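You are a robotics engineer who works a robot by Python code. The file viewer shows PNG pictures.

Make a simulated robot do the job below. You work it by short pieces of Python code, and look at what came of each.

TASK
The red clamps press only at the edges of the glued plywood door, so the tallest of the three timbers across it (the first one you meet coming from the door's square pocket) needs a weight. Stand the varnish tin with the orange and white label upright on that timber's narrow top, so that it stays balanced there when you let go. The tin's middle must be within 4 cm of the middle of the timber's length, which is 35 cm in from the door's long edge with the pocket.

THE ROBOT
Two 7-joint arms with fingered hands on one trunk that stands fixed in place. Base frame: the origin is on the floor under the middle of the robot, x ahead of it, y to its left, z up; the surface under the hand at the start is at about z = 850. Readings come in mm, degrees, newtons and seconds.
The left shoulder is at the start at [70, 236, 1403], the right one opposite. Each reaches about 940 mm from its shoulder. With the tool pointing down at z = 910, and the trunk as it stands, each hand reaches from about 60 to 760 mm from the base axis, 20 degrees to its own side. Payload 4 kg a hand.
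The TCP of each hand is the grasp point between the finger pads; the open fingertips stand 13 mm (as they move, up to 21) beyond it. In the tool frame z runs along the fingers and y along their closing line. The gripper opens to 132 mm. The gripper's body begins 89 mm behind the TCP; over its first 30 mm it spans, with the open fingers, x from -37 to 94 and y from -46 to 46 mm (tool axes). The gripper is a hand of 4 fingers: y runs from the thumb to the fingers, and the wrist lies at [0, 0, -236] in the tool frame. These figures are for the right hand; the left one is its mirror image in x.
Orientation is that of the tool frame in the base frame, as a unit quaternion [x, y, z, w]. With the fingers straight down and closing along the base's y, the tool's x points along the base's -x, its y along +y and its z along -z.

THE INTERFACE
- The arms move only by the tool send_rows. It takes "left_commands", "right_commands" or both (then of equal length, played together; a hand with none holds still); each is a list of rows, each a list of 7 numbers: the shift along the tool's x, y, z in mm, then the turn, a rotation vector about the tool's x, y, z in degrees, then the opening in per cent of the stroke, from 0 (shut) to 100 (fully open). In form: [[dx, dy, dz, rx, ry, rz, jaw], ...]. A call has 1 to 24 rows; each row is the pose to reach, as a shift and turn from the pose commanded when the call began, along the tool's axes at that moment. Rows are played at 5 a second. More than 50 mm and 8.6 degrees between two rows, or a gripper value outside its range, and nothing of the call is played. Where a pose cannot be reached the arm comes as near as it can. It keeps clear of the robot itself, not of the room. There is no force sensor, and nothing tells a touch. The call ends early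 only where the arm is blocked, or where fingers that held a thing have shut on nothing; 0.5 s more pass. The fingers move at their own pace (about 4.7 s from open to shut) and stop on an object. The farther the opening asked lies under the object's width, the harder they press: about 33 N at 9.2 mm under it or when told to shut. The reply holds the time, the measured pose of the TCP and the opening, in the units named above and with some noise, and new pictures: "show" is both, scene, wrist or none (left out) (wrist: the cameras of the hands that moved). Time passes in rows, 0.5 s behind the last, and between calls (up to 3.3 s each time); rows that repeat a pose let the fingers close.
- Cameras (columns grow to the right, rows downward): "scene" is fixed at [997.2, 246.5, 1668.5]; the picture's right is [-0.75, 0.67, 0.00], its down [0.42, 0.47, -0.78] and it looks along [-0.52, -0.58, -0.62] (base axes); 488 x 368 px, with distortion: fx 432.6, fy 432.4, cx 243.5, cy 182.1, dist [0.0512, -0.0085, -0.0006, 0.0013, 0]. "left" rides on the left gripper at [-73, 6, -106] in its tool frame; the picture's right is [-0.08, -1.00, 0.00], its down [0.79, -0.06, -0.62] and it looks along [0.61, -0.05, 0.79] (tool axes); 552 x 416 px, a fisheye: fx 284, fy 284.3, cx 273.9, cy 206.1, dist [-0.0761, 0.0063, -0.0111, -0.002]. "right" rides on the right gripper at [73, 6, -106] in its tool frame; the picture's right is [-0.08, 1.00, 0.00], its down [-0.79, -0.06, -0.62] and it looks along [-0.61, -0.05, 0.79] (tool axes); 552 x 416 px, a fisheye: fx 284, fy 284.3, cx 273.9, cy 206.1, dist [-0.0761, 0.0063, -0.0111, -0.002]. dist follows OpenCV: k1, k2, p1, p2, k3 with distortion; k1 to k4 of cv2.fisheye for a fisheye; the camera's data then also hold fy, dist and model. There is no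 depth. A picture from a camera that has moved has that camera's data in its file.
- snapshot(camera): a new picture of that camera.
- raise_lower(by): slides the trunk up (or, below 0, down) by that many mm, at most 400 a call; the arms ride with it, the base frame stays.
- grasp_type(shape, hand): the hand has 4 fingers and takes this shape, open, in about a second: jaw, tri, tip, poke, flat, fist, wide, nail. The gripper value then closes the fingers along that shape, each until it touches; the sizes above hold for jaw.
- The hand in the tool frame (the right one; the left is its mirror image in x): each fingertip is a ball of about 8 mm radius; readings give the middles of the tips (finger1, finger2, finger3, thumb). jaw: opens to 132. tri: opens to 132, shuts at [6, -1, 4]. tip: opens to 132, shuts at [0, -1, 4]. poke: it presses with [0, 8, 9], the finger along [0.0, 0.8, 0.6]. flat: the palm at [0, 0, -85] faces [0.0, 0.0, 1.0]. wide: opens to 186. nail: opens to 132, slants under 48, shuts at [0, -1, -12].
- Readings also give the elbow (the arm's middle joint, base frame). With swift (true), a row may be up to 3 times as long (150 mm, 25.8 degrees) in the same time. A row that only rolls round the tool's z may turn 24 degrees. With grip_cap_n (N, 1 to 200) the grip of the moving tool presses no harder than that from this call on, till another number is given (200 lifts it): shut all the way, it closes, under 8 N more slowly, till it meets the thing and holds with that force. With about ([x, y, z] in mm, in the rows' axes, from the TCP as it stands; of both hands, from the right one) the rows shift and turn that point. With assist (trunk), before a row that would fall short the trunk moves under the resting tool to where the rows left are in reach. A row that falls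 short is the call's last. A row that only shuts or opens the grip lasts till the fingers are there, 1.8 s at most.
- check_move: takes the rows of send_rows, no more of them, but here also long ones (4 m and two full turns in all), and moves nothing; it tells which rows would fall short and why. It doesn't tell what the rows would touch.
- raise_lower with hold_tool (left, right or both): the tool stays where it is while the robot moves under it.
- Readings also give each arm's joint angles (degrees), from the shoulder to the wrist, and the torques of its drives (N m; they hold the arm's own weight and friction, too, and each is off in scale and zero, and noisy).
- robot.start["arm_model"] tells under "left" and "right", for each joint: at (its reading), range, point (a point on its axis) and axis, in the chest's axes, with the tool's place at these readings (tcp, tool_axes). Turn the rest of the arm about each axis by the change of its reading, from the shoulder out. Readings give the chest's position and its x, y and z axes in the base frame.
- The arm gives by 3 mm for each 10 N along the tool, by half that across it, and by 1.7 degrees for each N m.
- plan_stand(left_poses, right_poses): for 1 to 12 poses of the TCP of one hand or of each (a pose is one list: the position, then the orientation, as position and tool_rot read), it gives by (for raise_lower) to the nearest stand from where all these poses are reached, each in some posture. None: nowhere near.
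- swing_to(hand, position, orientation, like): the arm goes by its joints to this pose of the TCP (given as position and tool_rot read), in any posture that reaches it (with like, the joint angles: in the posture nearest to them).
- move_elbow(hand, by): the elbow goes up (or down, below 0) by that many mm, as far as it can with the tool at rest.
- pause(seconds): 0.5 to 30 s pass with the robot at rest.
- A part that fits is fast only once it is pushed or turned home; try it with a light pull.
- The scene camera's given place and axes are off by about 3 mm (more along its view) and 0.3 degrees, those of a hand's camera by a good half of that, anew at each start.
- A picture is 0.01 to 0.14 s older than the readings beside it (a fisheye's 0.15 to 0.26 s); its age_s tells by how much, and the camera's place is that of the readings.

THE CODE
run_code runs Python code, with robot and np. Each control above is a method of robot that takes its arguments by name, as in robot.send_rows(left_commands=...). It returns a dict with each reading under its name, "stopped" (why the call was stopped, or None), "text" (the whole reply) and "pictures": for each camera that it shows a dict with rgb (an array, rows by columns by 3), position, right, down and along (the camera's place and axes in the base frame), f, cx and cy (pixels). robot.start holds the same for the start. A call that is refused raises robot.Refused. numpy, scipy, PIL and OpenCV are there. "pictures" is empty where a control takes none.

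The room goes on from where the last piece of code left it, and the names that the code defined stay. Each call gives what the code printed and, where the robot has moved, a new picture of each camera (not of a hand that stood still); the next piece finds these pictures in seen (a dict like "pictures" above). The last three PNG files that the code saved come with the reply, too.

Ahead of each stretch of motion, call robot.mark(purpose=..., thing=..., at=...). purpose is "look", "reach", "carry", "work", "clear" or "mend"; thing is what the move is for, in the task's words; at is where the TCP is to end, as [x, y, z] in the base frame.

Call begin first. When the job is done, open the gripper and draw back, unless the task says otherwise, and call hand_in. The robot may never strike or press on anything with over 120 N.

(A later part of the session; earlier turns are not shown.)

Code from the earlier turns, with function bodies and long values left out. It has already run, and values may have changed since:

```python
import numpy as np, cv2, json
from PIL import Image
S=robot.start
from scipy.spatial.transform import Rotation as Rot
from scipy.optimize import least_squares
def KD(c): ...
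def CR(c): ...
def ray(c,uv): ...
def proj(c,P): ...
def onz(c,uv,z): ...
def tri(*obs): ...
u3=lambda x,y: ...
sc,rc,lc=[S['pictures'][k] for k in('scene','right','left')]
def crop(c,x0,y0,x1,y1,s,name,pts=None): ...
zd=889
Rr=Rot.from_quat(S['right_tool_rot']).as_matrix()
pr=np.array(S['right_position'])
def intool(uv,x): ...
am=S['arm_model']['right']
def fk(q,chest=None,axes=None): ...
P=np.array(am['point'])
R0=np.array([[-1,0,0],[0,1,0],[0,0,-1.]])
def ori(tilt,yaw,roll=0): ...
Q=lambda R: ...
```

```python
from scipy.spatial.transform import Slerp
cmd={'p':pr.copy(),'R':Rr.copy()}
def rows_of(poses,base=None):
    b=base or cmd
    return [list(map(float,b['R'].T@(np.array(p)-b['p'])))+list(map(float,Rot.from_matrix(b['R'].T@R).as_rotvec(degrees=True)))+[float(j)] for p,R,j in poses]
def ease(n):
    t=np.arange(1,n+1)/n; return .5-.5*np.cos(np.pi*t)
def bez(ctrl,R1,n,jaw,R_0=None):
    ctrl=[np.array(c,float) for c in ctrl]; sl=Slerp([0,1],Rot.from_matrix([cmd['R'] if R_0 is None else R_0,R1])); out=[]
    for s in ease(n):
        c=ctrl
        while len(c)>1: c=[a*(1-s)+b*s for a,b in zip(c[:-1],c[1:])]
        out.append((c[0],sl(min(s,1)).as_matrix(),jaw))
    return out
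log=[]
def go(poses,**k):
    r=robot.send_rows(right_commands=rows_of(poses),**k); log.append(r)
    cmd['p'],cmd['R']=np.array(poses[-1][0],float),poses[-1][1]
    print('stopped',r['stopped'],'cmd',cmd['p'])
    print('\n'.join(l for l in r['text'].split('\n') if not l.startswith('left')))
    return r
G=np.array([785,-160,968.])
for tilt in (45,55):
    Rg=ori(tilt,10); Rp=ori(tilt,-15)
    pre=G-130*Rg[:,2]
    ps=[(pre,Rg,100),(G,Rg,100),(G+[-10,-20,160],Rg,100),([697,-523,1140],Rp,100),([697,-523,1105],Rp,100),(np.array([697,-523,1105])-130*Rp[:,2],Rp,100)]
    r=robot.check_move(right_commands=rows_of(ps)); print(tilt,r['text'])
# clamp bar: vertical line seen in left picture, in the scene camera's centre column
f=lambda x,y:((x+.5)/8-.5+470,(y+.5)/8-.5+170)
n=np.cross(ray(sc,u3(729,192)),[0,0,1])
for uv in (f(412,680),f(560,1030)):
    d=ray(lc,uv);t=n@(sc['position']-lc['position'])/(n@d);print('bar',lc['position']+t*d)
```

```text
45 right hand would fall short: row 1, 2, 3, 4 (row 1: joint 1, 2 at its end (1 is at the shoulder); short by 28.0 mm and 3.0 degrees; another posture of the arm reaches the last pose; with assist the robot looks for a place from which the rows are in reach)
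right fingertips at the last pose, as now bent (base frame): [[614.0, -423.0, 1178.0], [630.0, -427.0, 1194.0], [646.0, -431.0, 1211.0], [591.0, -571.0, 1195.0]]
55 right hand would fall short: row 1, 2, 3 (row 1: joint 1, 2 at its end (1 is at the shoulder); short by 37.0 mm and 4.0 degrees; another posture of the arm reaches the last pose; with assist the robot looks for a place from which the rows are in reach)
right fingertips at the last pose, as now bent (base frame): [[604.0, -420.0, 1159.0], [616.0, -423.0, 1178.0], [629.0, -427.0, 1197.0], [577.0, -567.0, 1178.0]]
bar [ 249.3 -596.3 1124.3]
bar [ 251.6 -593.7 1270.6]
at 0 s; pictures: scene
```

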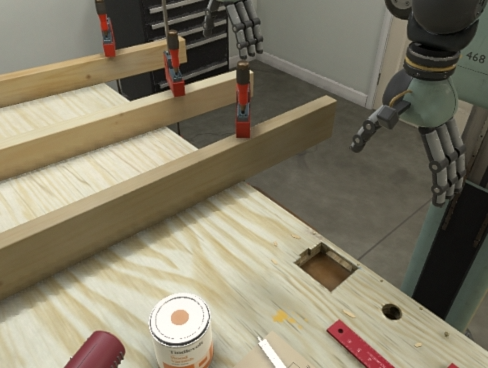

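```python
lo,hi=np.array(am['range']).T
q0=np.array(am['at'])
def ik(p,R,qi,dz=0,w=0.0,qref=None):
    ch=np.array(S['chest position'])+[0,0,dz]; qref=qi if qref is None else qref
    def res(q):
        a,B,_=fk(q,ch); return np.r_[a-p,5*Rot.from_matrix(R.T@B).as_rotvec(degrees=True),w*(q-qref)]
    s=least_squares(res,np.clip(qi,lo+.1,hi-.1),bounds=(lo,hi),max_nfev=60)
    return s.x,np.linalg.norm(s.fun[:6]),fk(s.x,ch)[2]
rng=np.random.default_rng(0)
for roll in (0,180):
  for name,p,R in (('grasp',G,ori(45,10,roll)),('place',np.array([697,-523,1105.]),ori(45,-15,roll))):
    sols=[]
    for i in range(25):
        q,e,pts=ik(p,R,rng.uniform(lo,hi))
        if e<.5: sols.append((q,pts[3]))
    sols.sort(key=lambda s:s[0][2])
    print(roll,name)
    for q,el in sols[::max(1,len(sols)//8)]: print('  ',q.round(0),'elbow',el.round(0),'margin',np.min(np.minimum(q-lo,hi-q)).round(0))
```

```text
0 grasp
   [  85.   24. -125.   69.  -18.  -20.   35.] elbow [ 395. -354. 1358.] margin 22.0
   [ 69.  30. -94.  69. -25. -27.  12.] elbow [ 366. -381. 1289.] margin 53.0
   [ 62.  30. -80.  68. -27. -31.   1.] elbow [ 351. -382. 1257.] margin 53.0
   [ 51.  28. -61.  68. -28. -36. -14.] elbow [ 330. -373. 1215.] margin 51.0
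   [ 51.  28. -61.  68. -28. -36. -15.] elbow [ 329. -372. 1214.] margin 51.0
   [ 51.  28. -61.  68. -28. -36. -15.] elbow [ 329. -372. 1214.] margin 51.0
   [ 44.  24. -46.  68. -27. -41. -28.] elbow [ 312. -355. 1181.] margin 47.0
   [ 33.  12. -21.  69. -20. -49. -58.] elbow [ 280. -294. 1130.] margin 35.0
   [ 32.   9. -18.  69. -18. -50. -63.] elbow [ 276. -282. 1125.] margin 32.0
   [ 30.   4. -10.  70. -13. -52. -76.] elbow [ 268. -252. 1116.] margin 27.0
   [ 29.   2.  -8.  70. -12. -53. -79.] elbow [ 267. -245. 1115.] margin 25.0
   [  32.  -21.   20.   70.   13.  -52. -132.] elbow [ 268. -123. 1139.] margin 2.0
   [  33.  -23.   24.   70.   15.  -52. -137.] elbow [ 271. -112. 1146.] margin 0.0
0 place
   [ 107.   67. -127.   89.  -32.  -19.   32.] elbow [ 230. -544. 1431.] margin 20.0
   [  92.   70. -106.   88.  -37.  -22.   26.] elbow [ 220. -550. 1399.] margin 41.0
   [ 79.  70. -88.  88. -40. -25.  21.] elbow [ 214. -552. 1375.] margin 44.0
   [-52. 140.   1.  90.  -5. -12.  62.] elbow [ 298. -459. 1542.] margin 7.0
   [-53. 132.  10.  90. -12. -13.  54.] elbow [ 278. -489. 1522.] margin 13.0
   [-58. 122.  27.  90. -22. -15.  43.] elbow [ 252. -522. 1483.] margin 8.0
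   [-65. 117.  39.  89. -27. -17.  37.] elbow [ 240. -535. 1456.] margin 1.0
   [ 81. -14.  89.  85.  55. -43. 139.] elbow [ 411. -182. 1351.] margin 9.0
   [ 94. -11. 107.  86.  49. -33. 126.] elbow [ 417. -199. 1418.] margin 12.0
   [113.   2. 136.  89.  33. -20. 103.] elbow [ 398. -270. 1516.] margin 11.0
180 grasp
   [  88.   22. -131.   70.  -16.  -19. -140.] elbow [ 400. -344. 1370.] margin 16.0
   [ 48.  26. -55.  68. -28. -38. 161.] elbow [ 323. -367. 1201.] margin 11.0
   [ 41.  22. -41.  68. -26. -43. 147.] elbow [ 305. -346. 1170.] margin 25.0
   [ 39.  20. -37.  68. -26. -44. 143.] elbow [ 301. -338. 1162.] margin 29.0
   [ 29.   3. -10.  70. -13. -52. 103.] elbow [ 268. -251. 1116.] margin 26.0
   [ 29.   2.  -8.  70. -11. -53. 100.] elbow [ 266. -243. 1114.] margin 25.0
   [ 28.  -3.  -2.  70.  -6. -54.  89.] elbow [ 263. -217. 1112.] margin 20.0
   [ 29. -11.   8.  70.   3. -54.  70.] elbow [ 261. -171. 1118.] margin 12.0
   [ 32. -21.  20.  70.  13. -52.  48.] elbow [ 268. -122. 1139.] margin 2.0
180 place
   [ 104.   67. -123.   89.  -33.  -20. -149.] elbow [ 227. -546. 1424.] margin 23.0
   [  78.   70.  -87.   88.  -40.  -25. -159.] elbow [ 214. -552. 1373.] margin 13.0
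   [  67.   70.  -71.   87.  -43.  -27. -163.] elbow [ 210. -551. 1353.] margin 9.0
   [  45.   65.  -41.   86.  -49.  -33. -172.] elbow [ 204. -542. 1304.] margin 0.0
   [ 30.  51.  -8.  85. -56. -45. 171.] elbow [ 208. -503. 1226.] margin 1.0
   [ -52.  143.   -3.   90.   -2.  -12. -115.] elbow [ 308. -445. 1549.] margin 4.0
   [ 27.  38.  10.  84. -58. -56. 155.] elbow [ 222. -452. 1175.] margin 17.0
   [ -57.  124.   23.   90.  -20.  -15. -135.] elbow [ 257. -517. 1490.] margin 9.0
   [ 32.   5.  35.  90. -10. -77.  78.] elbow [ 274. -284. 1124.] margin 28.0
   [ 76. -14.  82.  85.  57. -47. -36.] elbow [ 406. -180. 1326.] margin 9.0
   [103.  -6. 121.  87.  43. -27. -64.] elbow [ 413. -225. 1467.] margin 17.0
at 0 s; pictures: none, as the robot has not moved
```

```python
def segd(a,b,c,d):
    s=np.linspace(0,1,30)[:,None]; A=a+(b-a)*s; B=np.array(c)+(np.array(d)-np.array(c))*s
    return np.min(np.linalg.norm(A[:,None]-B[None],axis=2))
obs={'handle':([330,-503,1030],[330,-503,1230],20),'bar':([250,-595,900],[250,-595,1350],10),'lhand':([485,16,1370],[485,16,1550],55),'lthumb':([485,-60,1275],[485,-20,1370],12)}
def clear(q,dz=0):
    p,R,pts=fk(q,np.array(S['chest position'])+[0,0,dz]); T=lambda *v:p+R@np.array(v)
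    caps=[(pts[1],pts[3],60),(pts[3],pts[5],55),(pts[5],T(0,0,-110),50),(T(0,0,-106),T(75,6,-106),22),(T(23,74,5),T(23,35,-90),10),(T(-23,74,5),T(-23,35,-90),10),(T(0,-76,4),T(0,-35,-90),11)]
    return {k:round(min(segd(a,b,c,d)-r-rr for a,b,r in caps)) for k,(c,d,rr) in obs.items()}
Rg=ori(45,0); pre=G-140*Rg[:,2]
qpre,e,pts=ik(pre,Rg,np.array([85,35,-118,95,-20,-10,30.]))
print(pre,qpre,e,pts[3])
for s in np.linspace(0,1,11):
    q=q0+(qpre-q0)*s; p,R,pts=fk(q); print(round(s,1),p.round(0),(R[:,2]*100).round(0),pts[3].round(0),clear(q))
for yaw in (-5,-20,-35,-50):
    for q3 in (-135,-120,-100,-80):
        q,e,pts=ik(np.array([697,-523,1105.]),ori(45,yaw),np.array([-q3*.85,60,q3,88,-35,-20,20.]))
        print(yaw,q.round(0),pts[3].round(0),clear(q))
b=onz(rc,u3(250,975),1010);print('far clamp',b)
d=ray(rc,u3(207,1115));print(rc['position']+d*np.linalg.norm((b-rc['position'])[:2])/np.linalg.norm(d[:2]))
```

```text
[ 686. -160. 1067.] [  93.7   35.3 -113.5  101.2  -45.2  -40.9   56.1] 4.633585730484384e-13 [ 370.5 -412.5 1409.6]
0.0 [ 391. -477. 1308.] [   0.   -0. -100.] [  94. -496. 1634.] {'handle': 77, 'bar': 122, 'lhand': 365, 'lthumb': 330}
0.1 [ 394. -518. 1264.] [ 11.   6. -99.] [  67. -534. 1583.] {'handle': 57, 'bar': 75, 'lhand': 370, 'lthumb': 370}
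0.2 [ 407. -533. 1207.] [ 20.  12. -97.] [  56. -562. 1526.] {'handle': 31, 'bar': 55, 'lhand': 370, 'lthumb': 386}
0.3 [ 431. -521. 1147.] [ 26.  17. -95.] [  65. -578. 1467.] {'handle': -33, 'bar': -2, 'lhand': 370, 'lthumb': 383}
0.4 [ 466. -485. 1093.] [ 30.  21. -93.] [  91. -583. 1413.] {'handle': 7, 'bar': -26, 'lhand': 370, 'lthumb': 365}
0.5 [ 506. -430. 1052.] [ 33.  23. -91.] [ 131. -577. 1371.] {'handle': -7, 'bar': -12, 'lhand': 370, 'lthumb': 339}
0.6 [ 548. -365. 1026.] [ 37.  23. -90.] [ 182. -561. 1344.] {'handle': -15, 'bar': -3, 'lhand': 345, 'lthumb': 294}
0.7 [ 586. -299. 1015.] [ 41.  20. -89.] [ 237. -534. 1336.] {'handle': 1, 'bar': -8, 'lhand': 279, 'lthumb': 223}
0.8 [ 621. -239. 1019.] [ 48.  15. -86.] [ 290. -500. 1345.] {'handle': 28, 'bar': 33, 'lhand': 215, 'lthumb': 154}
0.9 [ 653. -192. 1036.] [ 58.   8. -81.] [ 336. -459. 1371.] {'handle': 68, 'bar': 93, 'lhand': 159, 'lthumb': 93}
1.0 [ 686. -160. 1067.] [ 71.  -0. -71.] [ 371. -413. 1410.] {'handle': 125, 'bar': 156, 'lhand': 115, 'lthumb': 46}
-5 [ 112.   67. -135.   87.  -24.   -9.   23.] [ 221. -548. 1440.] {'handle': 59, 'bar': 20, 'lhand': 370, 'lthumb': 384}
-5 [ 103.   70. -122.   87.  -28.  -11.   19.] [ 213. -553. 1420.] {'handle': 51, 'bar': 4, 'lhand': 370, 'lthumb': 384}
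-5 [  89.   72. -103.   86.  -33.  -13.   14.] [ 206. -556. 1394.] {'handle': 39, 'bar': -12, 'lhand': 370, 'lthumb': 384}
-5 [ 68.  72. -74.  85. -39. -16.   8.] [ 199. -556. 1359.] {'handle': 22, 'bar': -19, 'lhand': 370, 'lthumb': 384}
-20 [ 108.   64. -129.   89.  -34.  -23.   39.] [ 241. -537. 1439.] {'handle': 64, 'bar': 34, 'lhand': 370, 'lthumb': 343}
-20 [ 102.   66. -119.   89.  -37.  -24.   36.] [ 235. -542. 1421.] {'handle': 55, 'bar': 19, 'lhand': 370, 'lthumb': 343}
-20 [  91.   68. -104.   88.  -40.  -27.   31.] [ 228. -546. 1397.] {'handle': 43, 'bar': 1, 'lhand': 370, 'lthumb': 343}
-20 [ 75.  69. -82.  88. -44. -30.  26.] [ 221. -548. 1366.] {'handle': 25, 'bar': -12, 'lhand': 370, 'lthumb': 343}
-35 [ 100.   59. -116.   86.  -49.  -33.   56.] [ 272. -519. 1423.] {'handle': 71, 'bar': 38, 'lhand': 350, 'lthumb': 308}
-35 [ 100.   59. -116.   86.  -49.  -33.   56.] [ 272. -519. 1424.] {'handle': 71, 'bar': 38, 'lhand': 350, 'lthumb': 308}
-35 [  91.   61. -103.   86.  -52.  -36.   51.] [ 265. -525. 1400.] {'handle': 56, 'bar': 18, 'lhand': 350, 'lthumb': 308}
-35 [ 78.  62. -83.  85. -55. -41.  44.] [ 257. -528. 1365.] {'handle': 33, 'bar': -1, 'lhand': 350, 'lthumb': 308}
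-50 [  91.   52. -102.   77.  -66.  -40.   72.] [ 310. -489. 1401.] {'handle': 77, 'bar': 62, 'lhand': 325, 'lthumb': 284}
-50 [  97.   50. -113.   78.  -64.  -36.   76.] [ 315. -483. 1421.] {'handle': 93, 'bar': 78, 'lhand': 325, 'lthumb': 284}
-50 [  91.   52. -103.   77.  -66.  -40.   72.] [ 310. -489. 1401.] {'handle': 77, 'bar': 62, 'lhand': 325, 'lthumb': 284}
-50 [ 80.  53. -84.  77. -69. -48.  65.] [ 302. -494. 1365.] {'handle': 49, 'bar': 45, 'lhand': 325, 'lthumb': 284}
far clamp [ 1259.3 -1433.2  1010. ]
[ 1251.5 -1440.7  1293.3]
at 0 s; pictures: none, as the robot has not moved
```

```python
obs['bar']=([250,-595,900],[250,-595,1315],10)
def clear(q,dz=0):
    p,R,pts=fk(q,np.array(S['chest position'])+[0,0,dz]); T=lambda *v:p+R@np.array(v)
    caps=[(pts[1],pts[3],58),(pts[3],pts[4],52),(pts[4],pts[5],50),(pts[5],T(0,0,-110),48),(T(0,0,-106),T(75,6,-106),22),(T(23,74,5),T(23,35,-90),10),(T(-23,74,5),T(-23,35,-90),10),(T(0,-76,4),T(0,-35,-90),11)]
    return {k:round(min(segd(a,b,c,d)-r-rr for a,b,r in caps)) for k,(c,d,rr) in obs.items()}
import itertools,time
res=[];t0=time.time()
for x,y,z,tilt,yaw in itertools.product((580,640),(-300,-220),(1220,1280,1340),(35,50),(0,20)):
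    R=ori(tilt,yaw);p=np.array([x,y,z],float)
    for q3 in (-125,-100):
        ch=np.array(S['chest position'])
        def rs(q):
            a,B,_=fk(q); return np.r_[a-p,5*Rot.from_matrix(R.T@B).as_rotvec(degrees=True),.2*(q[2]-q3)]
        s=least_squares(rs,[110,45,q3,100,-50,-10,60],bounds=(lo+5,hi-5),max_nfev=25)
        if np.linalg.norm(s.fun[:6])>1: continue
        qm=s.x; qs=[q0+(qm-q0)*u for u in np.linspace(0,1,11)]
        cs=[clear(q) for q in qs]; P=np.array([fk(q)[0] for q in qs])
        c={k:min(a[k] for a in cs) for k in obs}
        res.append((min(c.values()),(x,y,z,tilt,yaw),qm.round(0),c,round(np.linalg.norm(np.diff(P,axis=0),axis=1).sum()+np.linalg.norm(pre-p)),round(P[:,2].min())))
res.sort(key=lambda r:-r[0])
for r in res[:25]: print(r[1:])
print(len(res),time.time()-t0)
```

```text
((580, -220, 1340, 35, 20), array([ 127.,   56., -100.,  116.,  -73.,    5.,   44.]), {'handle': 42, 'bar': 62, 'lhand': 119, 'lthumb': 98}, 753, 1224)
((580, -220, 1340, 35, 20), array([ 146.,   51., -125.,  118.,  -58.,   10.,   48.]), {'handle': 39, 'bar': 68, 'lhand': 108, 'lthumb': 73}, 782, 1219)
((580, -300, 1340, 35, 0), array([ 134.,   58., -108.,  116.,  -79.,    0.,   57.]), {'handle': 37, 'bar': 72, 'lhand': 194, 'lthumb': 155}, 767, 1213)
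((580, -300, 1340, 35, 20), array([ 128.,   65., -100.,  113.,  -75.,    7.,   31.]), {'handle': 37, 'bar': 65, 'lhand': 191, 'lthumb': 168}, 731, 1232)
((580, -220, 1340, 50, 20), array([ 125.,   66., -100.,  128.,  -62.,  -10.,   44.]), {'handle': 37, 'bar': 74, 'lhand': 118, 'lthumb': 98}, 754, 1226)
((580, -300, 1340, 50, 0), array([ 127.,   67., -100.,  129.,  -75.,  -18.,   60.]), {'handle': 36, 'bar': 74, 'lhand': 196, 'lthumb': 169}, 761, 1215)
((580, -300, 1340, 35, 0), array([ 147.,   55., -125.,  117.,  -70.,    4.,   59.]), {'handle': 33, 'bar': 72, 'lhand': 178, 'lthumb': 135}, 795, 1206)
((580, -220, 1340, 50, 0), array([ 127.,   52., -100.,  130.,  -79.,  -19.,   77.]), {'handle': 33, 'bar': 54, 'lhand': 122, 'lthumb': 102}, 795, 1199)
((640, -220, 1340, 35, 0), array([ 141.,   38., -125.,  106.,  -63.,    5.,   66.]), {'handle': 33, 'bar': 42, 'lhand': 130, 'lthumb': 90}, 849, 1191)
((640, -220, 1340, 35, 0), array([ 124.,   43., -101.,  104.,  -79.,   -3.,   61.]), {'handle': 32, 'bar': 39, 'lhand': 132, 'lthumb': 129}, 818, 1195)
((580, -300, 1340, 35, 20), array([ 147.,   62., -125.,  114.,  -64.,   11.,   34.]), {'handle': 31, 'bar': 67, 'lhand': 183, 'lthumb': 149}, 763, 1220)
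((580, -300, 1340, 50, 20), array([ 125.,   78., -100.,  124.,  -62.,   -4.,   30.]), {'handle': 31, 'bar': 63, 'lhand': 191, 'lthumb': 167}, 722, 1240)
((580, -220, 1340, 35, 0), array([ 132.,   47., -105.,  118.,  -79.,   -0.,   70.]), {'handle': 30, 'bar': 52, 'lhand': 121, 'lthumb': 87}, 785, 1207)
((640, -220, 1340, 35, 20), array([ 123.,   50., -100.,  103.,  -71.,    4.,   37.]), {'handle': 29, 'bar': 45, 'lhand': 147, 'lthumb': 127}, 789, 1212)
((580, -220, 1340, 35, 0), array([ 147.,   42., -125.,  119.,  -65.,    5.,   73.]), {'handle': 28, 'bar': 56, 'lhand': 101, 'lthumb': 55}, 816, 1206)
((580, -220, 1340, 50, 0), array([ 146.,   47., -125.,  131.,  -63.,  -16.,   79.]), {'handle': 28, 'bar': 66, 'lhand': 113, 'lthumb': 72}, 824, 1197)
((580, -220, 1340, 50, 20), array([ 145.,   63., -125.,  129.,  -51.,   -8.,   46.]), {'handle': 28, 'bar': 72, 'lhand': 118, 'lthumb': 88}, 776, 1218)
((640, -300, 1340, 35, 0), array([ 124.,   53., -101.,  103.,  -79.,   -3.,   50.]), {'handle': 28, 'bar': 52, 'lhand': 212, 'lthumb': 187}, 799, 1204)
((640, -300, 1340, 35, 20), array([ 123.,   58., -100.,  100.,  -72.,    7.,   25.]), {'handle': 28, 'bar': 61, 'lhand': 216, 'lthumb': 188}, 771, 1220)
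((640, -220, 1340, 35, 20), array([ 140.,   45., -125.,  105.,  -55.,   11.,   42.]), {'handle': 28, 'bar': 52, 'lhand': 133, 'lthumb': 98}, 816, 1205)
((580, -220, 1280, 35, 20), array([ 120.,   58., -100.,  120.,  -70.,   -3.,   44.]), {'handle': 27, 'bar': 55, 'lhand': 135, 'lthumb': 89}, 702, 1198)
((640, -220, 1340, 50, 0), array([ 140.,   44., -125.,  119.,  -59.,  -16.,   71.]), {'handle': 27, 'bar': 54, 'lhand': 132, 'lthumb': 109}, 851, 1185)
((580, -300, 1280, 35, 0), array([ 120.,   62., -100.,  120.,  -79.,   -9.,   58.]), {'handle': 26, 'bar': 61, 'lhand': 209, 'lthumb': 162}, 709, 1189)
((580, -300, 1340, 50, 0), array([ 147.,   63., -125.,  130.,  -65.,  -16.,   62.]), {'handle': 26, 'bar': 70, 'lhand': 193, 'lthumb': 151}, 792, 1204)
((580, -220, 1280, 35, 0), array([ 122.,   49., -101.,  121.,  -79.,   -9.,   71.]), {'handle': 25, 'bar': 41, 'lhand': 133, 'lthumb': 94}, 730, 1180)
96 4.321788311004639
at 0 s; pictures: none, as the robot has not moved
```

```python
DZ=50; chD=np.array(S['chest position'])+[0,0,DZ]
def ik3(p,R,q3,qi,ch=chD):
    def rs(q):
        a,B,_=fk(q,ch); return np.r_[a-p,5*Rot.from_matrix(R.T@B).as_rotvec(degrees=True),.2*(q[2]-q3)]
    s=least_squares(rs,np.clip(qi,lo+6,hi-6),bounds=(lo+5,hi-5),max_nfev=40); return s.x,np.linalg.norm(s.fun[:6])
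for yaw in (-15,0,15):
  for q3 in (-120,-100,-80):
    q,e=ik3(G,ori(45,yaw),q3,[70,30,q3,60,-20,-20,20]);print('grasp',yaw,q.round(0),round(e,1),fk(q,chD)[2][3].round(0),clear(q,DZ))
for yaw in (-5,-20,-35):
  for q3 in (-120,-100,-80,-50):
    q,e=ik3(np.array([697,-523,1105.]),ori(45,yaw),q3,[70,60,q3,80,-20,-20,20]);print('place',yaw,q.round(0),round(e,1),fk(q,chD)[2][3].round(0),clear(q,DZ))
res=[]
for x,y,z,tilt,yaw in itertools.product((580,620,660),(-240,-190),(1180,1230,1280,1330),(35,45),(10,20)):
    R=ori(tilt,yaw);p=np.array([x,y,z],float)
    for q3 in (-115,-100):
        qm,e=ik3(p,R,q3,[110,45,q3,100,-50,-10,60])
        if e>1: continue
        qs=[q0+(qm-q0)*u for u in np.linspace(0,1,21)]
        cs=[clear(q,DZ) for q in qs]; P=np.array([fk(q,chD)[0] for q in qs])
        c={k:min(a[k] for a in cs) for k in obs}
        res.append((min(c['handle'],c['bar']),(x,y,z,tilt,yaw),qm.round(0),c,round(np.linalg.norm(np.diff(P,axis=0),axis=1).sum()+np.linalg.norm(pre-p)),round(P[:,2].min())))
res.sort(key=lambda r:-r[0])
for z in (1180,1230,1280,1330):
    for r in [r for r in res if r[1][2]==z][:5]: print(r[1:])
print(robot.plan_stand(right_poses=[list(pr)+Q(Rr)])['text'],robot.plan_stand(right_poses=[list(G)+Q(ori(45,10))])['text'],robot.plan_stand(right_poses=[list(G-[0,0,50])+Q(ori(45,10))])['text'])
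```

```text
grasp -15 [  77.   10. -120.   53.  -34.  -32.   58.] 0.0 [ 404. -272. 1358.] {'handle': 196, 'bar': 278, 'lhand': 123, 'lthumb': 64}
grasp -15 [  68.   15. -100.   54.  -31.  -41.   39.] 0.0 [ 387. -298. 1321.] {'handle': 154, 'bar': 252, 'lhand': 147, 'lthumb': 83}
grasp -15 [ 58.  18. -80.  56. -23. -49.  16.] 0.0 [ 362. -311. 1277.] {'handle': 123, 'bar': 235, 'lhand': 168, 'lthumb': 99}
grasp 0 [  77.   19. -120.   60.  -21.  -27.   40.] 0.0 [ 396. -321. 1361.] {'handle': 156, 'bar': 240, 'lhand': 168, 'lthumb': 107}
grasp 0 [  68.   23. -100.   60.  -22.  -32.   22.] 0.0 [ 375. -342. 1321.] {'handle': 113, 'bar': 213, 'lhand': 185, 'lthumb': 120}
grasp 0 [ 57.  24. -80.  61. -20. -37.   3.] 0.0 [ 351. -347. 1278.] {'handle': 87, 'bar': 200, 'lhand': 198, 'lthumb': 130}
grasp 15 [  76.   24. -120.   61.  -12.  -15.   24.] 0.0 [ 386. -350. 1360.] {'handle': 130, 'bar': 214, 'lhand': 206, 'lthumb': 147}
grasp 15 [  67.   27. -100.   60.  -17.  -18.    8.] 0.0 [ 367. -365. 1323.] {'handle': 92, 'bar': 189, 'lhand': 218, 'lthumb': 155}
grasp 15 [ 58.  27. -80.  60. -21. -23.  -8.] 0.0 [ 346. -368. 1285.] {'handle': 69, 'bar': 179, 'lhand': 227, 'lthumb': 162}
place -5 [  94.   68. -120.   84.  -22.  -11.   18.] 0.0 [ 224. -548. 1449.] {'handle': 83, 'bar': 61, 'lhand': 372, 'lthumb': 389}
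place -5 [  80.   70. -100.   83.  -27.  -13.   12.] 0.0 [ 214. -552. 1422.] {'handle': 74, 'bar': 41, 'lhand': 372, 'lthumb': 389}
place -5 [ 66.  70. -80.  83. -31. -16.   7.] 0.0 [ 206. -552. 1398.] {'handle': 63, 'bar': 22, 'lhand': 372, 'lthumb': 389}
place -5 [ 45.  67. -50.  82. -38. -20.  -2.] 0.0 [ 196. -546. 1355.] {'handle': 43, 'bar': 0, 'lhand': 372, 'lthumb': 389}
place -20 [  95.   64. -120.   86.  -29.  -25.   35.] 0.0 [ 246. -537. 1453.] {'handle': 94, 'bar': 79, 'lhand': 372, 'lthumb': 348}
place -20 [  81.   67. -100.   85.  -33.  -28.   28.] 0.0 [ 233. -542. 1422.] {'handle': 79, 'bar': 52, 'lhand': 372, 'lthumb': 348}
place -20 [ 67.  67. -80.  85. -36. -31.  22.] 0.0 [ 223. -543. 1393.] {'handle': 63, 'bar': 30, 'lhand': 372, 'lthumb': 348}
place -20 [ 46.  64. -50.  84. -41. -36.  11.] 0.0 [ 210. -536. 1345.] {'handle': 35, 'bar': 8, 'lhand': 372, 'lthumb': 348}
place -35 [  96.   57. -120.   83.  -42.  -33.   56.] 0.0 [ 283. -512. 1458.] {'handle': 117, 'bar': 100, 'lhand': 347, 'lthumb': 313}
place -35 [  83.   60. -100.   83.  -45.  -38.   47.] 0.0 [ 268. -521. 1422.] {'handle': 93, 'bar': 63, 'lhand': 354, 'lthumb': 313}
place -35 [ 69.  61. -80.  83. -47. -43.  39.] 0.0 [ 255. -524. 1388.] {'handle': 69, 'bar': 34, 'lhand': 355, 'lthumb': 313}
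place -35 [ 49.  58. -50.  82. -48. -51.  25.] 0.0 [ 238. -517. 1333.] {'handle': 29, 'bar': 13, 'lhand': 355, 'lthumb': 313}
((580, -190, 1180, 35, 10), array([ 109.,   49., -115.,  122.,  -57.,  -26.,   58.]), {'handle': 22, 'bar': 63, 'lhand': 125, 'lthumb': 85}, 700, 1143)
((580, -190, 1180, 35, 10), array([  97.,   51., -100.,  122.,  -65.,  -28.,   55.]), {'handle': 22, 'bar': 53, 'lhand': 125, 'lthumb': 85}, 700, 1143)
((580, -190, 1180, 35, 20), array([ 108.,   54., -115.,  122.,  -50.,  -21.,   42.]), {'handle': 18, 'bar': 68, 'lhand': 142, 'lthumb': 94}, 686, 1152)
((620, -190, 1180, 35, 10), array([ 108.,   46., -115.,  114.,  -54.,  -23.,   53.]), {'handle': 17, 'bar': 56, 'lhand': 125, 'lthumb': 96}, 700, 1139)
((620, -190, 1180, 35, 10), array([  97.,   49., -100.,  113.,  -62.,  -26.,   50.]), {'handle': 17, 'bar': 48, 'lhand': 125, 'lthumb': 96}, 699, 1140)
((580, -190, 1230, 35, 10), array([ 105.,   51., -100.,  123.,  -69.,  -22.,   59.]), {'handle': 39, 'bar': 64, 'lhand': 119, 'lthumb': 75}, 718, 1177)
((580, -190, 1230, 35, 10), array([ 117.,   48., -115.,  123.,  -60.,  -19.,   61.]), {'handle': 36, 'bar': 72, 'lhand': 119, 'lthumb': 75}, 721, 1177)
((580, -190, 1230, 35, 20), array([ 116.,   53., -115.,  123.,  -55.,  -15.,   46.]), {'handle': 36, 'bar': 79, 'lhand': 130, 'lthumb': 79}, 707, 1186)
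((580, -190, 1230, 35, 20), array([ 104.,   56., -100.,  122.,  -63.,  -17.,   44.]), {'handle': 36, 'bar': 71, 'lhand': 130, 'lthumb': 79}, 704, 1186)
((580, -240, 1230, 35, 10), array([ 117.,   57., -115.,  123.,  -60.,  -18.,   52.]), {'handle': 34, 'bar': 78, 'lhand': 169, 'lthumb': 118}, 699, 1181)
((580, -240, 1280, 35, 20), array([ 112.,   62., -100.,  121.,  -66.,   -8.,   39.]), {'handle': 50, 'bar': 82, 'lhand': 151, 'lthumb': 107}, 705, 1223)
((620, -190, 1280, 35, 10), array([ 111.,   48., -100.,  114.,  -70.,  -14.,   55.]), {'handle': 50, 'bar': 68, 'lhand': 123, 'lthumb': 96}, 758, 1202)
((580, -190, 1280, 35, 20), array([ 112.,   55., -100.,  122.,  -66.,  -11.,   47.]), {'handle': 49, 'bar': 81, 'lhand': 110, 'lthumb': 65}, 731, 1217)
((620, -190, 1280, 35, 10), array([ 122.,   45., -115.,  115.,  -61.,  -10.,   58.]), {'handle': 49, 'bar': 76, 'lhand': 123, 'lthumb': 85}, 764, 1202)
((580, -240, 1280, 35, 20), array([ 124.,   61., -115.,  122.,  -59.,   -6.,   40.]), {'handle': 47, 'bar': 81, 'lhand': 151, 'lthumb': 105}, 714, 1219)
((620, -190, 1330, 35, 20), array([ 117.,   50., -100.,  112.,  -68.,   -4.,   43.]), {'handle': 62, 'bar': 81, 'lhand': 115, 'lthumb': 94}, 784, 1237)
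((580, -240, 1330, 45, 20), array([ 117.,   68., -100.,  127.,  -61.,  -12.,   39.]), {'handle': 61, 'bar': 86, 'lhand': 137, 'lthumb': 111}, 741, 1251)
((620, -240, 1330, 35, 20), array([ 117.,   57., -100.,  111.,  -68.,   -2.,   36.]), {'handle': 60, 'bar': 86, 'lhand': 157, 'lthumb': 130}, 759, 1243)
((580, -190, 1330, 45, 20), array([ 117.,   60., -100.,  128.,  -62.,  -15.,   47.]), {'handle': 59, 'bar': 93, 'lhand': 94, 'lthumb': 71}, 771, 1243)
((620, -240, 1330, 35, 10), array([ 118.,   54., -100.,  112.,  -72.,   -7.,   49.]), {'handle': 59, 'bar': 88, 'lhand': 157, 'lthumb': 131}, 772, 1234)
by: 0.0 by: -200.0 by: -200.0
at 0 s; pictures: scene
```

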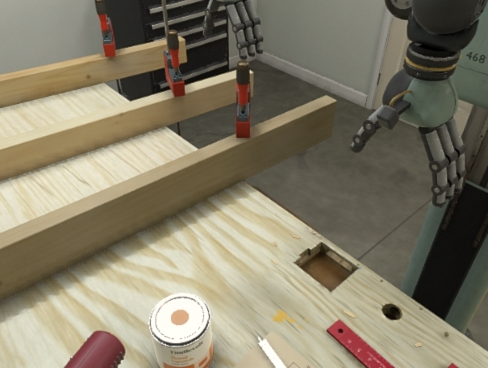

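```python
Rg=ori(45,5)
for dz in (0,50):
    print(dz,robot.check_move(right_commands=rows_of([(G-[0,0,dz],Rg,100)]))['text'].split('\n')[0])
for w,tl,yw in (([480,-430,1330],45,0),([520,-400,1300],55,0),([500,-380,1250],45,10),([520,-440,1340],65,10),([450,-350,1230],30,0),([430,-300,1180],25,0)):
    print(w,tl,yw,robot.check_move(right_commands=rows_of([(w,ori(tl,yw),100),(G-140*Rg[:,2],Rg,100),(G,Rg,100)]))['text'].split('\n')[0])
```

```text
0 right hand would fall short: row 1 (row 1: joint 1, 2 at its end (1 is at the shoulder); short by 159.0 mm and 11.0 degrees; another posture of the arm reaches the last pose; with assist the robot looks for a place from which the rows are in reach)
50 right hand would fall short: row 1 (row 1: joint 1, 2 at its end (1 is at the shoulder); short by 192.0 mm and 13.0 degrees; another posture of the arm reaches the last pose; with assist the robot looks for a place from which the rows are in reach)
[480, -430, 1330] 45 0 right hand would fall short: row 2, 3 (row 2: joint 1, 2 at its end (1 is at the shoulder); short by 32.0 mm and 0.0 degrees; another posture of the arm reaches the last pose; with assist the robot looks for a place from which the rows are in reach)
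[520, -400, 1300] 55 0 every row is in reach
[500, -380, 1250] 45 10 every row is in reach
[520, -440, 1340] 65 10 every row is in reach
[450, -350, 1230] 30 0 right hand would fall short: row 2, 3 (row 2: joint 1, 2 at its end (1 is at the shoulder); short by 38.0 mm and 2.0 degrees; another posture of the arm reaches the last pose; with assist the robot looks for a place from which the rows are in reach)
[430, -300, 1180] 25 0 right hand would fall short: row 1, 2, 3 (row 1: joint 4 at its end (1 is at the shoulder); short by 22.0 mm and 2.0 degrees; another posture of the arm reaches the last pose; with assist the robot looks for a place from which the rows are in reach)
at 0 s; pictures: scene
```

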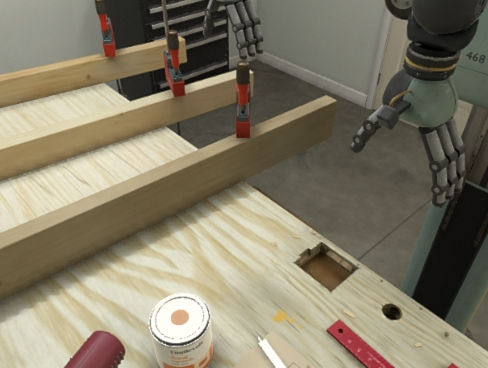

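```python
def simulate(poses,q,ch=None,show=2,dz=0):
    q=np.array(q,float);out=[]
    for i,(p,R,j) in enumerate(poses):
        for it in range(6):
            a,B,_=fk(q,ch); e=np.r_[np.array(p)-a,5*Rot.from_matrix(R@B.T).as_rotvec(degrees=True)]
            J=np.zeros((6,7))
            for k in range(7):
                d=np.zeros(7);d[k]=.01;a2,B2,_=fk(q+d,ch);J[:,k]=np.r_[a2-a,5*Rot.from_matrix(B2@B.T).as_rotvec(degrees=True)]/.01
            q=np.clip(q+J.T@np.linalg.solve(J@J.T+.05*np.eye(6),e),lo+1,hi-1)
        if i%show==show-1 or i==len(poses)-1: print(i,np.round(p),q.round(0),fk(q,ch)[2][3].round(0),clear(q,dz))
    return q
for w,tl,yw in (([530,-390,1300],50,5),([545,-385,1300],55,5),([520,-390,1290],47,10),([540,-370,1290],50,15),([560,-360,1290],55,15)):
    A=bez([pr,w],ori(tl,yw),10,100)
    B=bez([w,[620,-200,1270],G-140*Rg[:,2]],Rg,12,100,R_0=ori(tl,yw))
    print(w,tl,yw,robot.check_move(right_commands=rows_of(A+B+[(G,Rg,100)]))['text'].split('\n')[0][:110])
    simulate(A+B,q0,show=5)
```

```text
[530, -390, 1300] 50 5 right hand would fall short: row 20, 21, 22, 23 (row 20: joint 1, 2 at its end (1 is at the shoulder); short b
4 [ 462. -435. 1303.] [ 14. 117.   2. 124. -66.  18.  38.] [  61. -544. 1565.] {'handle': 112, 'bar': 164, 'lhand': 316, 'lthumb': 280}
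9 [ 530. -390. 1300.] [ 28. 103. -13. 133. -53. -10.  36.] [  62. -575. 1481.] {'handle': 110, 'bar': 154, 'lhand': 275, 'lthumb': 237}
14 [ 593. -271. 1254.] [-29. 130.  27. 130. -37. -21.  60.] [ 207. -492. 1595.] {'handle': 224, 'bar': 227, 'lhand': 194, 'lthumb': 147}
19 [ 677. -174. 1093.] [-65. 146.  42. 107. -31. -32.  61.] [ 352. -412. 1509.] {'handle': 209, 'bar': 213, 'lhand': 135, 'lthumb': 86}
21 [ 686. -169. 1067.] [-65. 146.  41. 104. -28. -33.  61.] [ 352. -413. 1508.] {'handle': 207, 'bar': 212, 'lhand': 147, 'lthumb': 101}
[545, -385, 1300] 55 5 every row is in reach
4 [ 469. -432. 1303.] [ 16. 116.   1. 125. -65.  15.  39.] [  59. -548. 1557.] {'handle': 110, 'bar': 167, 'lhand': 313, 'lthumb': 277}
9 [ 545. -385. 1300.] [ 31. 102. -19. 134. -46. -16.  34.] [  62. -577. 1472.] {'handle': 115, 'bar': 141, 'lhand': 273, 'lthumb': 234}
14 [ 599. -269. 1254.] [ 62.  60. -40. 128. -83. -37.  45.] [ 251. -526. 1333.] {'handle': 54, 'bar': 4, 'lhand': 189, 'lthumb': 143}
19 [ 677. -174. 1093.] [ 55.  42. -57. 104. -59. -53.  23.] [ 306. -447. 1256.] {'handle': -11, 'bar': 90, 'lhand': 129, 'lthumb': 70}
21 [ 686. -169. 1067.] [ 53.  41. -59. 101. -52. -52.  18.] [ 306. -441. 1248.] {'handle': -9, 'bar': 96, 'lhand': 139, 'lthumb': 72}
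[520, -390, 1290] 47 10 right hand would fall short: row 20, 21, 22, 23 (row 20: joint 1, 2 at its end (1 is at the shoulder); short b
4 [ 457. -435. 1298.] [ 15. 117.   1. 123. -66.  20.  35.] [  61. -545. 1563.] {'handle': 108, 'bar': 157, 'lhand': 316, 'lthumb': 279}
9 [ 520. -390. 1290.] [ 33. 104. -19. 132. -51.  -4.  31.] [  53. -574. 1483.] {'handle': 97, 'bar': 153, 'lhand': 274, 'lthumb': 237}
14 [ 590. -271. 1250.] [-28. 128.  26. 129. -36. -18.  55.] [ 200. -500. 1589.] {'handle': 217, 'bar': 221, 'lhand': 194, 'lthumb': 145}
19 [ 677. -174. 1093.] [-65. 146.  42. 107. -31. -32.  61.] [ 352. -412. 1508.] {'handle': 208, 'bar': 213, 'lhand': 135, 'lthumb': 87}
21 [ 686. -169. 1067.] [-65. 146.  41. 104. -28. -33.  61.] [ 352. -413. 1508.] {'handle': 207, 'bar': 212, 'lhand': 147, 'lthumb': 101}
[540, -370, 1290] 50 15 every row is in reach
4 [ 467. -425. 1298.] [ 13. 116.   2. 123. -64.  20.  34.] [  65. -547. 1560.] {'handle': 108, 'bar': 164, 'lhand': 305, 'lthumb': 268}
9 [ 540. -370. 1290.] [ 29. 101. -17. 130. -47.  -5.  25.] [  67. -578. 1469.] {'handle': 110, 'bar': 136, 'lhand': 256, 'lthumb': 220}
14 [ 597. -263. 1250.] [-28. 128.  24. 129. -30. -18.  50.] [ 201. -499. 1589.] {'handle': 218, 'bar': 220, 'lhand': 190, 'lthumb': 142}
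19 [ 677. -173. 1093.] [-65. 146.  42. 107. -30. -32.  61.] [ 352. -412. 1508.] {'handle': 207, 'bar': 213, 'lhand': 137, 'lthumb': 87}
21 [ 686. -169. 1067.] [-65. 146.  41. 104. -28. -33.  61.] [ 352. -413. 1508.] {'handle': 207, 'bar': 212, 'lhand': 147, 'lthumb': 101}
[560, -360, 1290] 55 15 every row is in reach
4 [ 477. -420. 1298.] [ 13. 115.   2. 123. -63.  17.  35.] [  67. -550. 1553.] {'handle': 108, 'bar': 171, 'lhand': 300, 'lthumb': 263}
9 [ 560. -360. 1290.] [ 28.  99. -18. 130. -41. -10.  23.] [  75. -580. 1457.] {'handle': 124, 'bar': 120, 'lhand': 250, 'lthumb': 214}
14 [ 605. -259. 1250.] [ 52.  57. -28. 126. -83. -35.  33.] [ 246. -518. 1300.] {'handle': 32, 'bar': 9, 'lhand': 189, 'lthumb': 143}
19 [ 678. -173. 1093.] [ 47.  39. -46. 104. -61. -56.  17.] [ 295. -435. 1226.] {'handle': -2, 'bar': 98, 'lhand': 131, 'lthumb': 72}
21 [ 686. -169. 1067.] [ 47.  38. -49. 101. -54. -56.  11.] [ 294. -429. 1219.] {'handle': 4, 'bar': 104, 'lhand': 139, 'lthumb': 72}
at 0 s; pictures: scene
```

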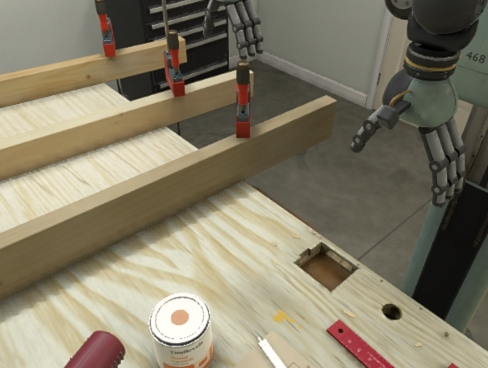

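```python
ch0=np.array(S['chest position'])
import io,contextlib
res=[]
for w,tl,yw in (([530,-390,1300],50,5),([540,-370,1320],45,10),([560,-330,1320],40,10),([600,-300,1330],45,10),([560,-380,1360],55,10),([620,-250,1300],40,10)):
    with contextlib.redirect_stdout(io.StringIO()): qw=simulate(bez([pr,w],ori(tl,yw),10,100),q0)
    for tilt,yaw,back,up in itertools.product((45,),(0,10),(140,),(0,50,100)):
        R=ori(tilt,yaw);p=G-back*R[:,2]+[0,0,up]
        for q3 in (-135,-120,-105):
            qm,e=ik3(p,R,q3,[110,45,q3,100,-50,-10,60],ch0)
            if e>1: continue
            qs=[qw+(qm-qw)*u for u in np.linspace(0,1,21)]
            cs=[clear(q) for q in qs]; P=np.array([fk(q)[0] for q in qs])
            c={k:min(a[k] for a in cs) for k in obs}
            res.append((min(c['handle'],c['bar']),(w,tl,yw),(yaw,up),qm.round(0),c,round(np.linalg.norm(np.diff(P,axis=0),axis=1).sum()+np.linalg.norm(pr-w)+up),round(P[:,2].min()-p[2])))
res.sort(key=lambda r:-r[0])
for up in (0,50,100):
    for r in [r for r in res if r[2][1]==up][:7]: print(*r[1:])
```

```text
([530, -390, 1300], 50, 5) (10, 0) [ 107.   35. -135.  103.  -25.  -30.   48.] {'handle': 52, 'bar': 2, 'lhand': 153, 'lthumb': 88} 595 -5
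([530, -390, 1300], 50, 5) (10, 0) [  97.   42. -120.  103.  -31.  -33.   40.] {'handle': 49, 'bar': 0, 'lhand': 158, 'lthumb': 94} 544 0
([530, -390, 1300], 50, 5) (0, 0) [ 108.   26. -135.  102.  -36.  -34.   69.] {'handle': 49, 'bar': -1, 'lhand': 95, 'lthumb': 45} 638 -15
([530, -390, 1300], 50, 5) (0, 0) [  98.   33. -120.  101.  -43.  -39.   60.] {'handle': 46, 'bar': -2, 'lhand': 104, 'lthumb': 51} 572 -5
([560, -380, 1360], 55, 10) (10, 0) [ 107.   35. -135.  103.  -25.  -30.   48.] {'handle': 47, 'bar': -2, 'lhand': 150, 'lthumb': 86} 681 -4
([620, -250, 1300], 40, 10) (0, 0) [  88.   37. -105.  101.  -48.  -43.   51.] {'handle': 7, 'bar': -2, 'lhand': 114, 'lthumb': 51} 1169 -27
([530, -390, 1300], 50, 5) (10, 0) [  87.   45. -105.  102.  -37.  -36.   33.] {'handle': 42, 'bar': -3, 'lhand': 158, 'lthumb': 94} 532 0
([530, -390, 1300], 50, 5) (10, 50) [ 114.   36. -135.  106.  -30.  -27.   52.] {'handle': 68, 'bar': 6, 'lhand': 132, 'lthumb': 82} 629 -9
([530, -390, 1300], 50, 5) (10, 50) [ 104.   42. -120.  106.  -37.  -30.   45.] {'handle': 67, 'bar': 6, 'lhand': 136, 'lthumb': 89} 572 -2
([560, -380, 1360], 55, 10) (10, 50) [ 114.   36. -135.  106.  -30.  -27.   52.] {'handle': 64, 'bar': 3, 'lhand': 129, 'lthumb': 79} 710 -6
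([530, -390, 1300], 50, 5) (10, 50) [  94.   46. -105.  105.  -44.  -33.   39.] {'handle': 62, 'bar': 2, 'lhand': 136, 'lthumb': 89} 554 0
([560, -380, 1360], 55, 10) (10, 50) [ 104.   42. -120.  106.  -37.  -30.   45.] {'handle': 64, 'bar': 2, 'lhand': 136, 'lthumb': 89} 650 -1
([530, -390, 1300], 50, 5) (0, 50) [ 115.   26. -135.  105.  -40.  -30.   73.] {'handle': 64, 'bar': 1, 'lhand': 81, 'lthumb': 35} 677 -21
([530, -390, 1300], 50, 5) (0, 50) [ 105.   33. -120.  104.  -48.  -35.   65.] {'handle': 62, 'bar': 1, 'lhand': 88, 'lthumb': 44} 605 -10
([530, -390, 1300], 50, 5) (10, 100) [ 121.   36. -135.  108.  -34.  -22.   55.] {'handle': 83, 'bar': 11, 'lhand': 118, 'lthumb': 76} 670 -16
([530, -390, 1300], 50, 5) (10, 100) [ 111.   42. -120.  108.  -43.  -25.   49.] {'handle': 84, 'bar': 11, 'lhand': 123, 'lthumb': 97} 608 -7
([620, -250, 1300], 40, 10) (10, 100) [ 121.   36. -135.  108.  -34.  -22.   55.] {'handle': 49, 'bar': 8, 'lhand': 123, 'lthumb': 90} 1191 -35
([530, -390, 1300], 50, 5) (10, 100) [ 101.   46. -105.  107.  -50.  -29.   44.] {'handle': 79, 'bar': 7, 'lhand': 123, 'lthumb': 99} 584 -3
([560, -380, 1360], 55, 10) (10, 100) [ 121.   36. -135.  108.  -34.  -22.   55.] {'handle': 79, 'bar': 7, 'lhand': 115, 'lthumb': 74} 745 -12
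([560, -380, 1360], 55, 10) (10, 100) [ 111.   42. -120.  108.  -43.  -25.   49.] {'handle': 80, 'bar': 7, 'lhand': 123, 'lthumb': 96} 678 -4
([620, -250, 1300], 40, 10) (10, 100) [ 111.   42. -120.  108.  -43.  -25.   49.] {'handle': 56, 'bar': 7, 'lhand': 123, 'lthumb': 99} 1164 -31
at 0 s; pictures: none, as the robot has not moved
```

```python
W=np.array([525,-385,1297.])
robot.mark(purpose='reach',thing='varnish tin with the orange and white label',at=G.tolist())
r1=go(bez([pr,W],ori(48,10),10,100))
q1=np.array(r1['right_joint angles']);print(clear(q1))
```

```text
stopped None cmd [ 525. -385. 1297.]
t: 3.2
right_position: [523.7, -384.0, 1298.6]
right_tool_rot: [-0.079, 0.911, 0.036, 0.404]
right_gripper_width: 131.8
right_shape: jaw
right_fingertips: [[23.0, 74.2, 4.6], [0.4, 73.6, 5.1], [-23.2, 74.1, 5.0], [-0.4, -74.8, 3.9]]
right_joint angles: [30.6, 105.9, -15.8, 133.0, -50.0, -4.0, 32.7]
right_joint torques: [5.51, 11.89, 8.11, -4.22, 0.9, -0.31, 0.08]
right_elbow: [50.3, -569.6, 1492.0]
right joints allow a turn about the tool's z of: [140.0, -210.0]
trunk travel left (down, up): [-882.0, 58.0]
chest position: [3.8, -2.1, 1402.8]
chest axes: [[1.0, 0.0, -0.0026], [0.0, 1.0, 0.0016], [0.0026, -0.0016, 1.0]]
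{'handle': 107, 'bar': 163, 'lhand': 264, 'lthumb': 229}
at 3 s; pictures: scene, right
```

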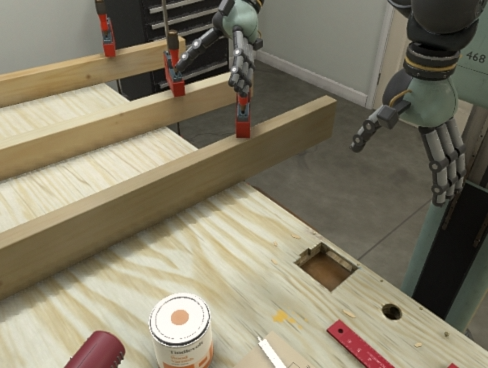

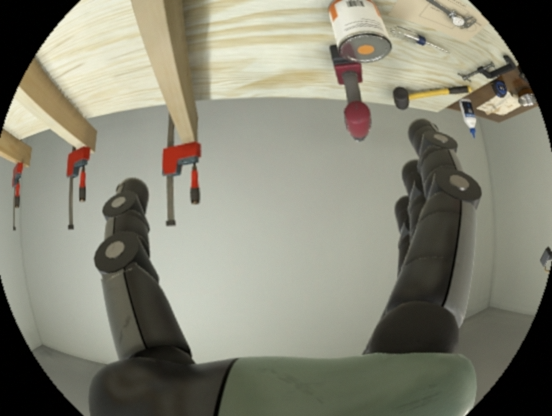

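```python
c1=seen['right']; s1=seen['scene']
crop(c1,300,0,430,150,8,'a.png'); crop(c1,110,0,240,240,5,'b.png')
b=onz(c1,(195,142),1027);print('far clamp',b)
D=np.linalg.norm((b-c1['position'])[:2])
for nm,uv,dd in (('handle',(195,204),10),('bar',(171,226),100),('bar',(171,226),-100)):
    d=ray(c1,uv);print(nm,c1['position']+d*(D+dd)/np.linalg.norm(d[:2]))
def dot(c,uv,r=14):
    im=c['rgb'].astype(float);x0,y0=int(uv[0])-r,int(uv[1])-r;a=im[y0:y0+2*r+1,x0:x0+2*r+1]
    m=(a[...,0]-a[...,2]);m=m>(m[r,r]*.55)
    n,lab=cv2.connectedComponents(m.astype(np.uint8));ys,xs=np.nonzero(lab==lab[r,r]);return np.array([xs.mean()+x0,ys.mean()+y0])
ds=dot(sc,(180,317));d1=dot(c1,(367,49));print(ds,d1,tri((sc,ds),(c1,d1)))
l=robot.snapshot('left')['pictures']['left'];crop(l,400,150,552,416,4,'c.png')
```

```text
far clamp [1295.6 -535.4 1027. ]
handle [1305.1 -539.4 1232.8]
bar [1376.3 -642.1 1298.9]
bar [1182.1 -594.2 1302.5]
[179.4 317. ] [365.4  49.2] (array([ 782.8, -162.1, 1007.3]), [[0.5, 0.1], [-0.4, 0.2]])
Traceback (most recent call last):
  File "code14", line 13, in <module>
    l=robot.snapshot('left')['pictures']['left'];crop(l,400,150,552,416,4,'c.png')
      ~~~~~~~~~~~~~~^^^^^^^^
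TypeError: Robot.__getattr__.<locals>.call() takes 0 positional arguments but 1 was given
at 3 s; pictures: a.png, b.png
```

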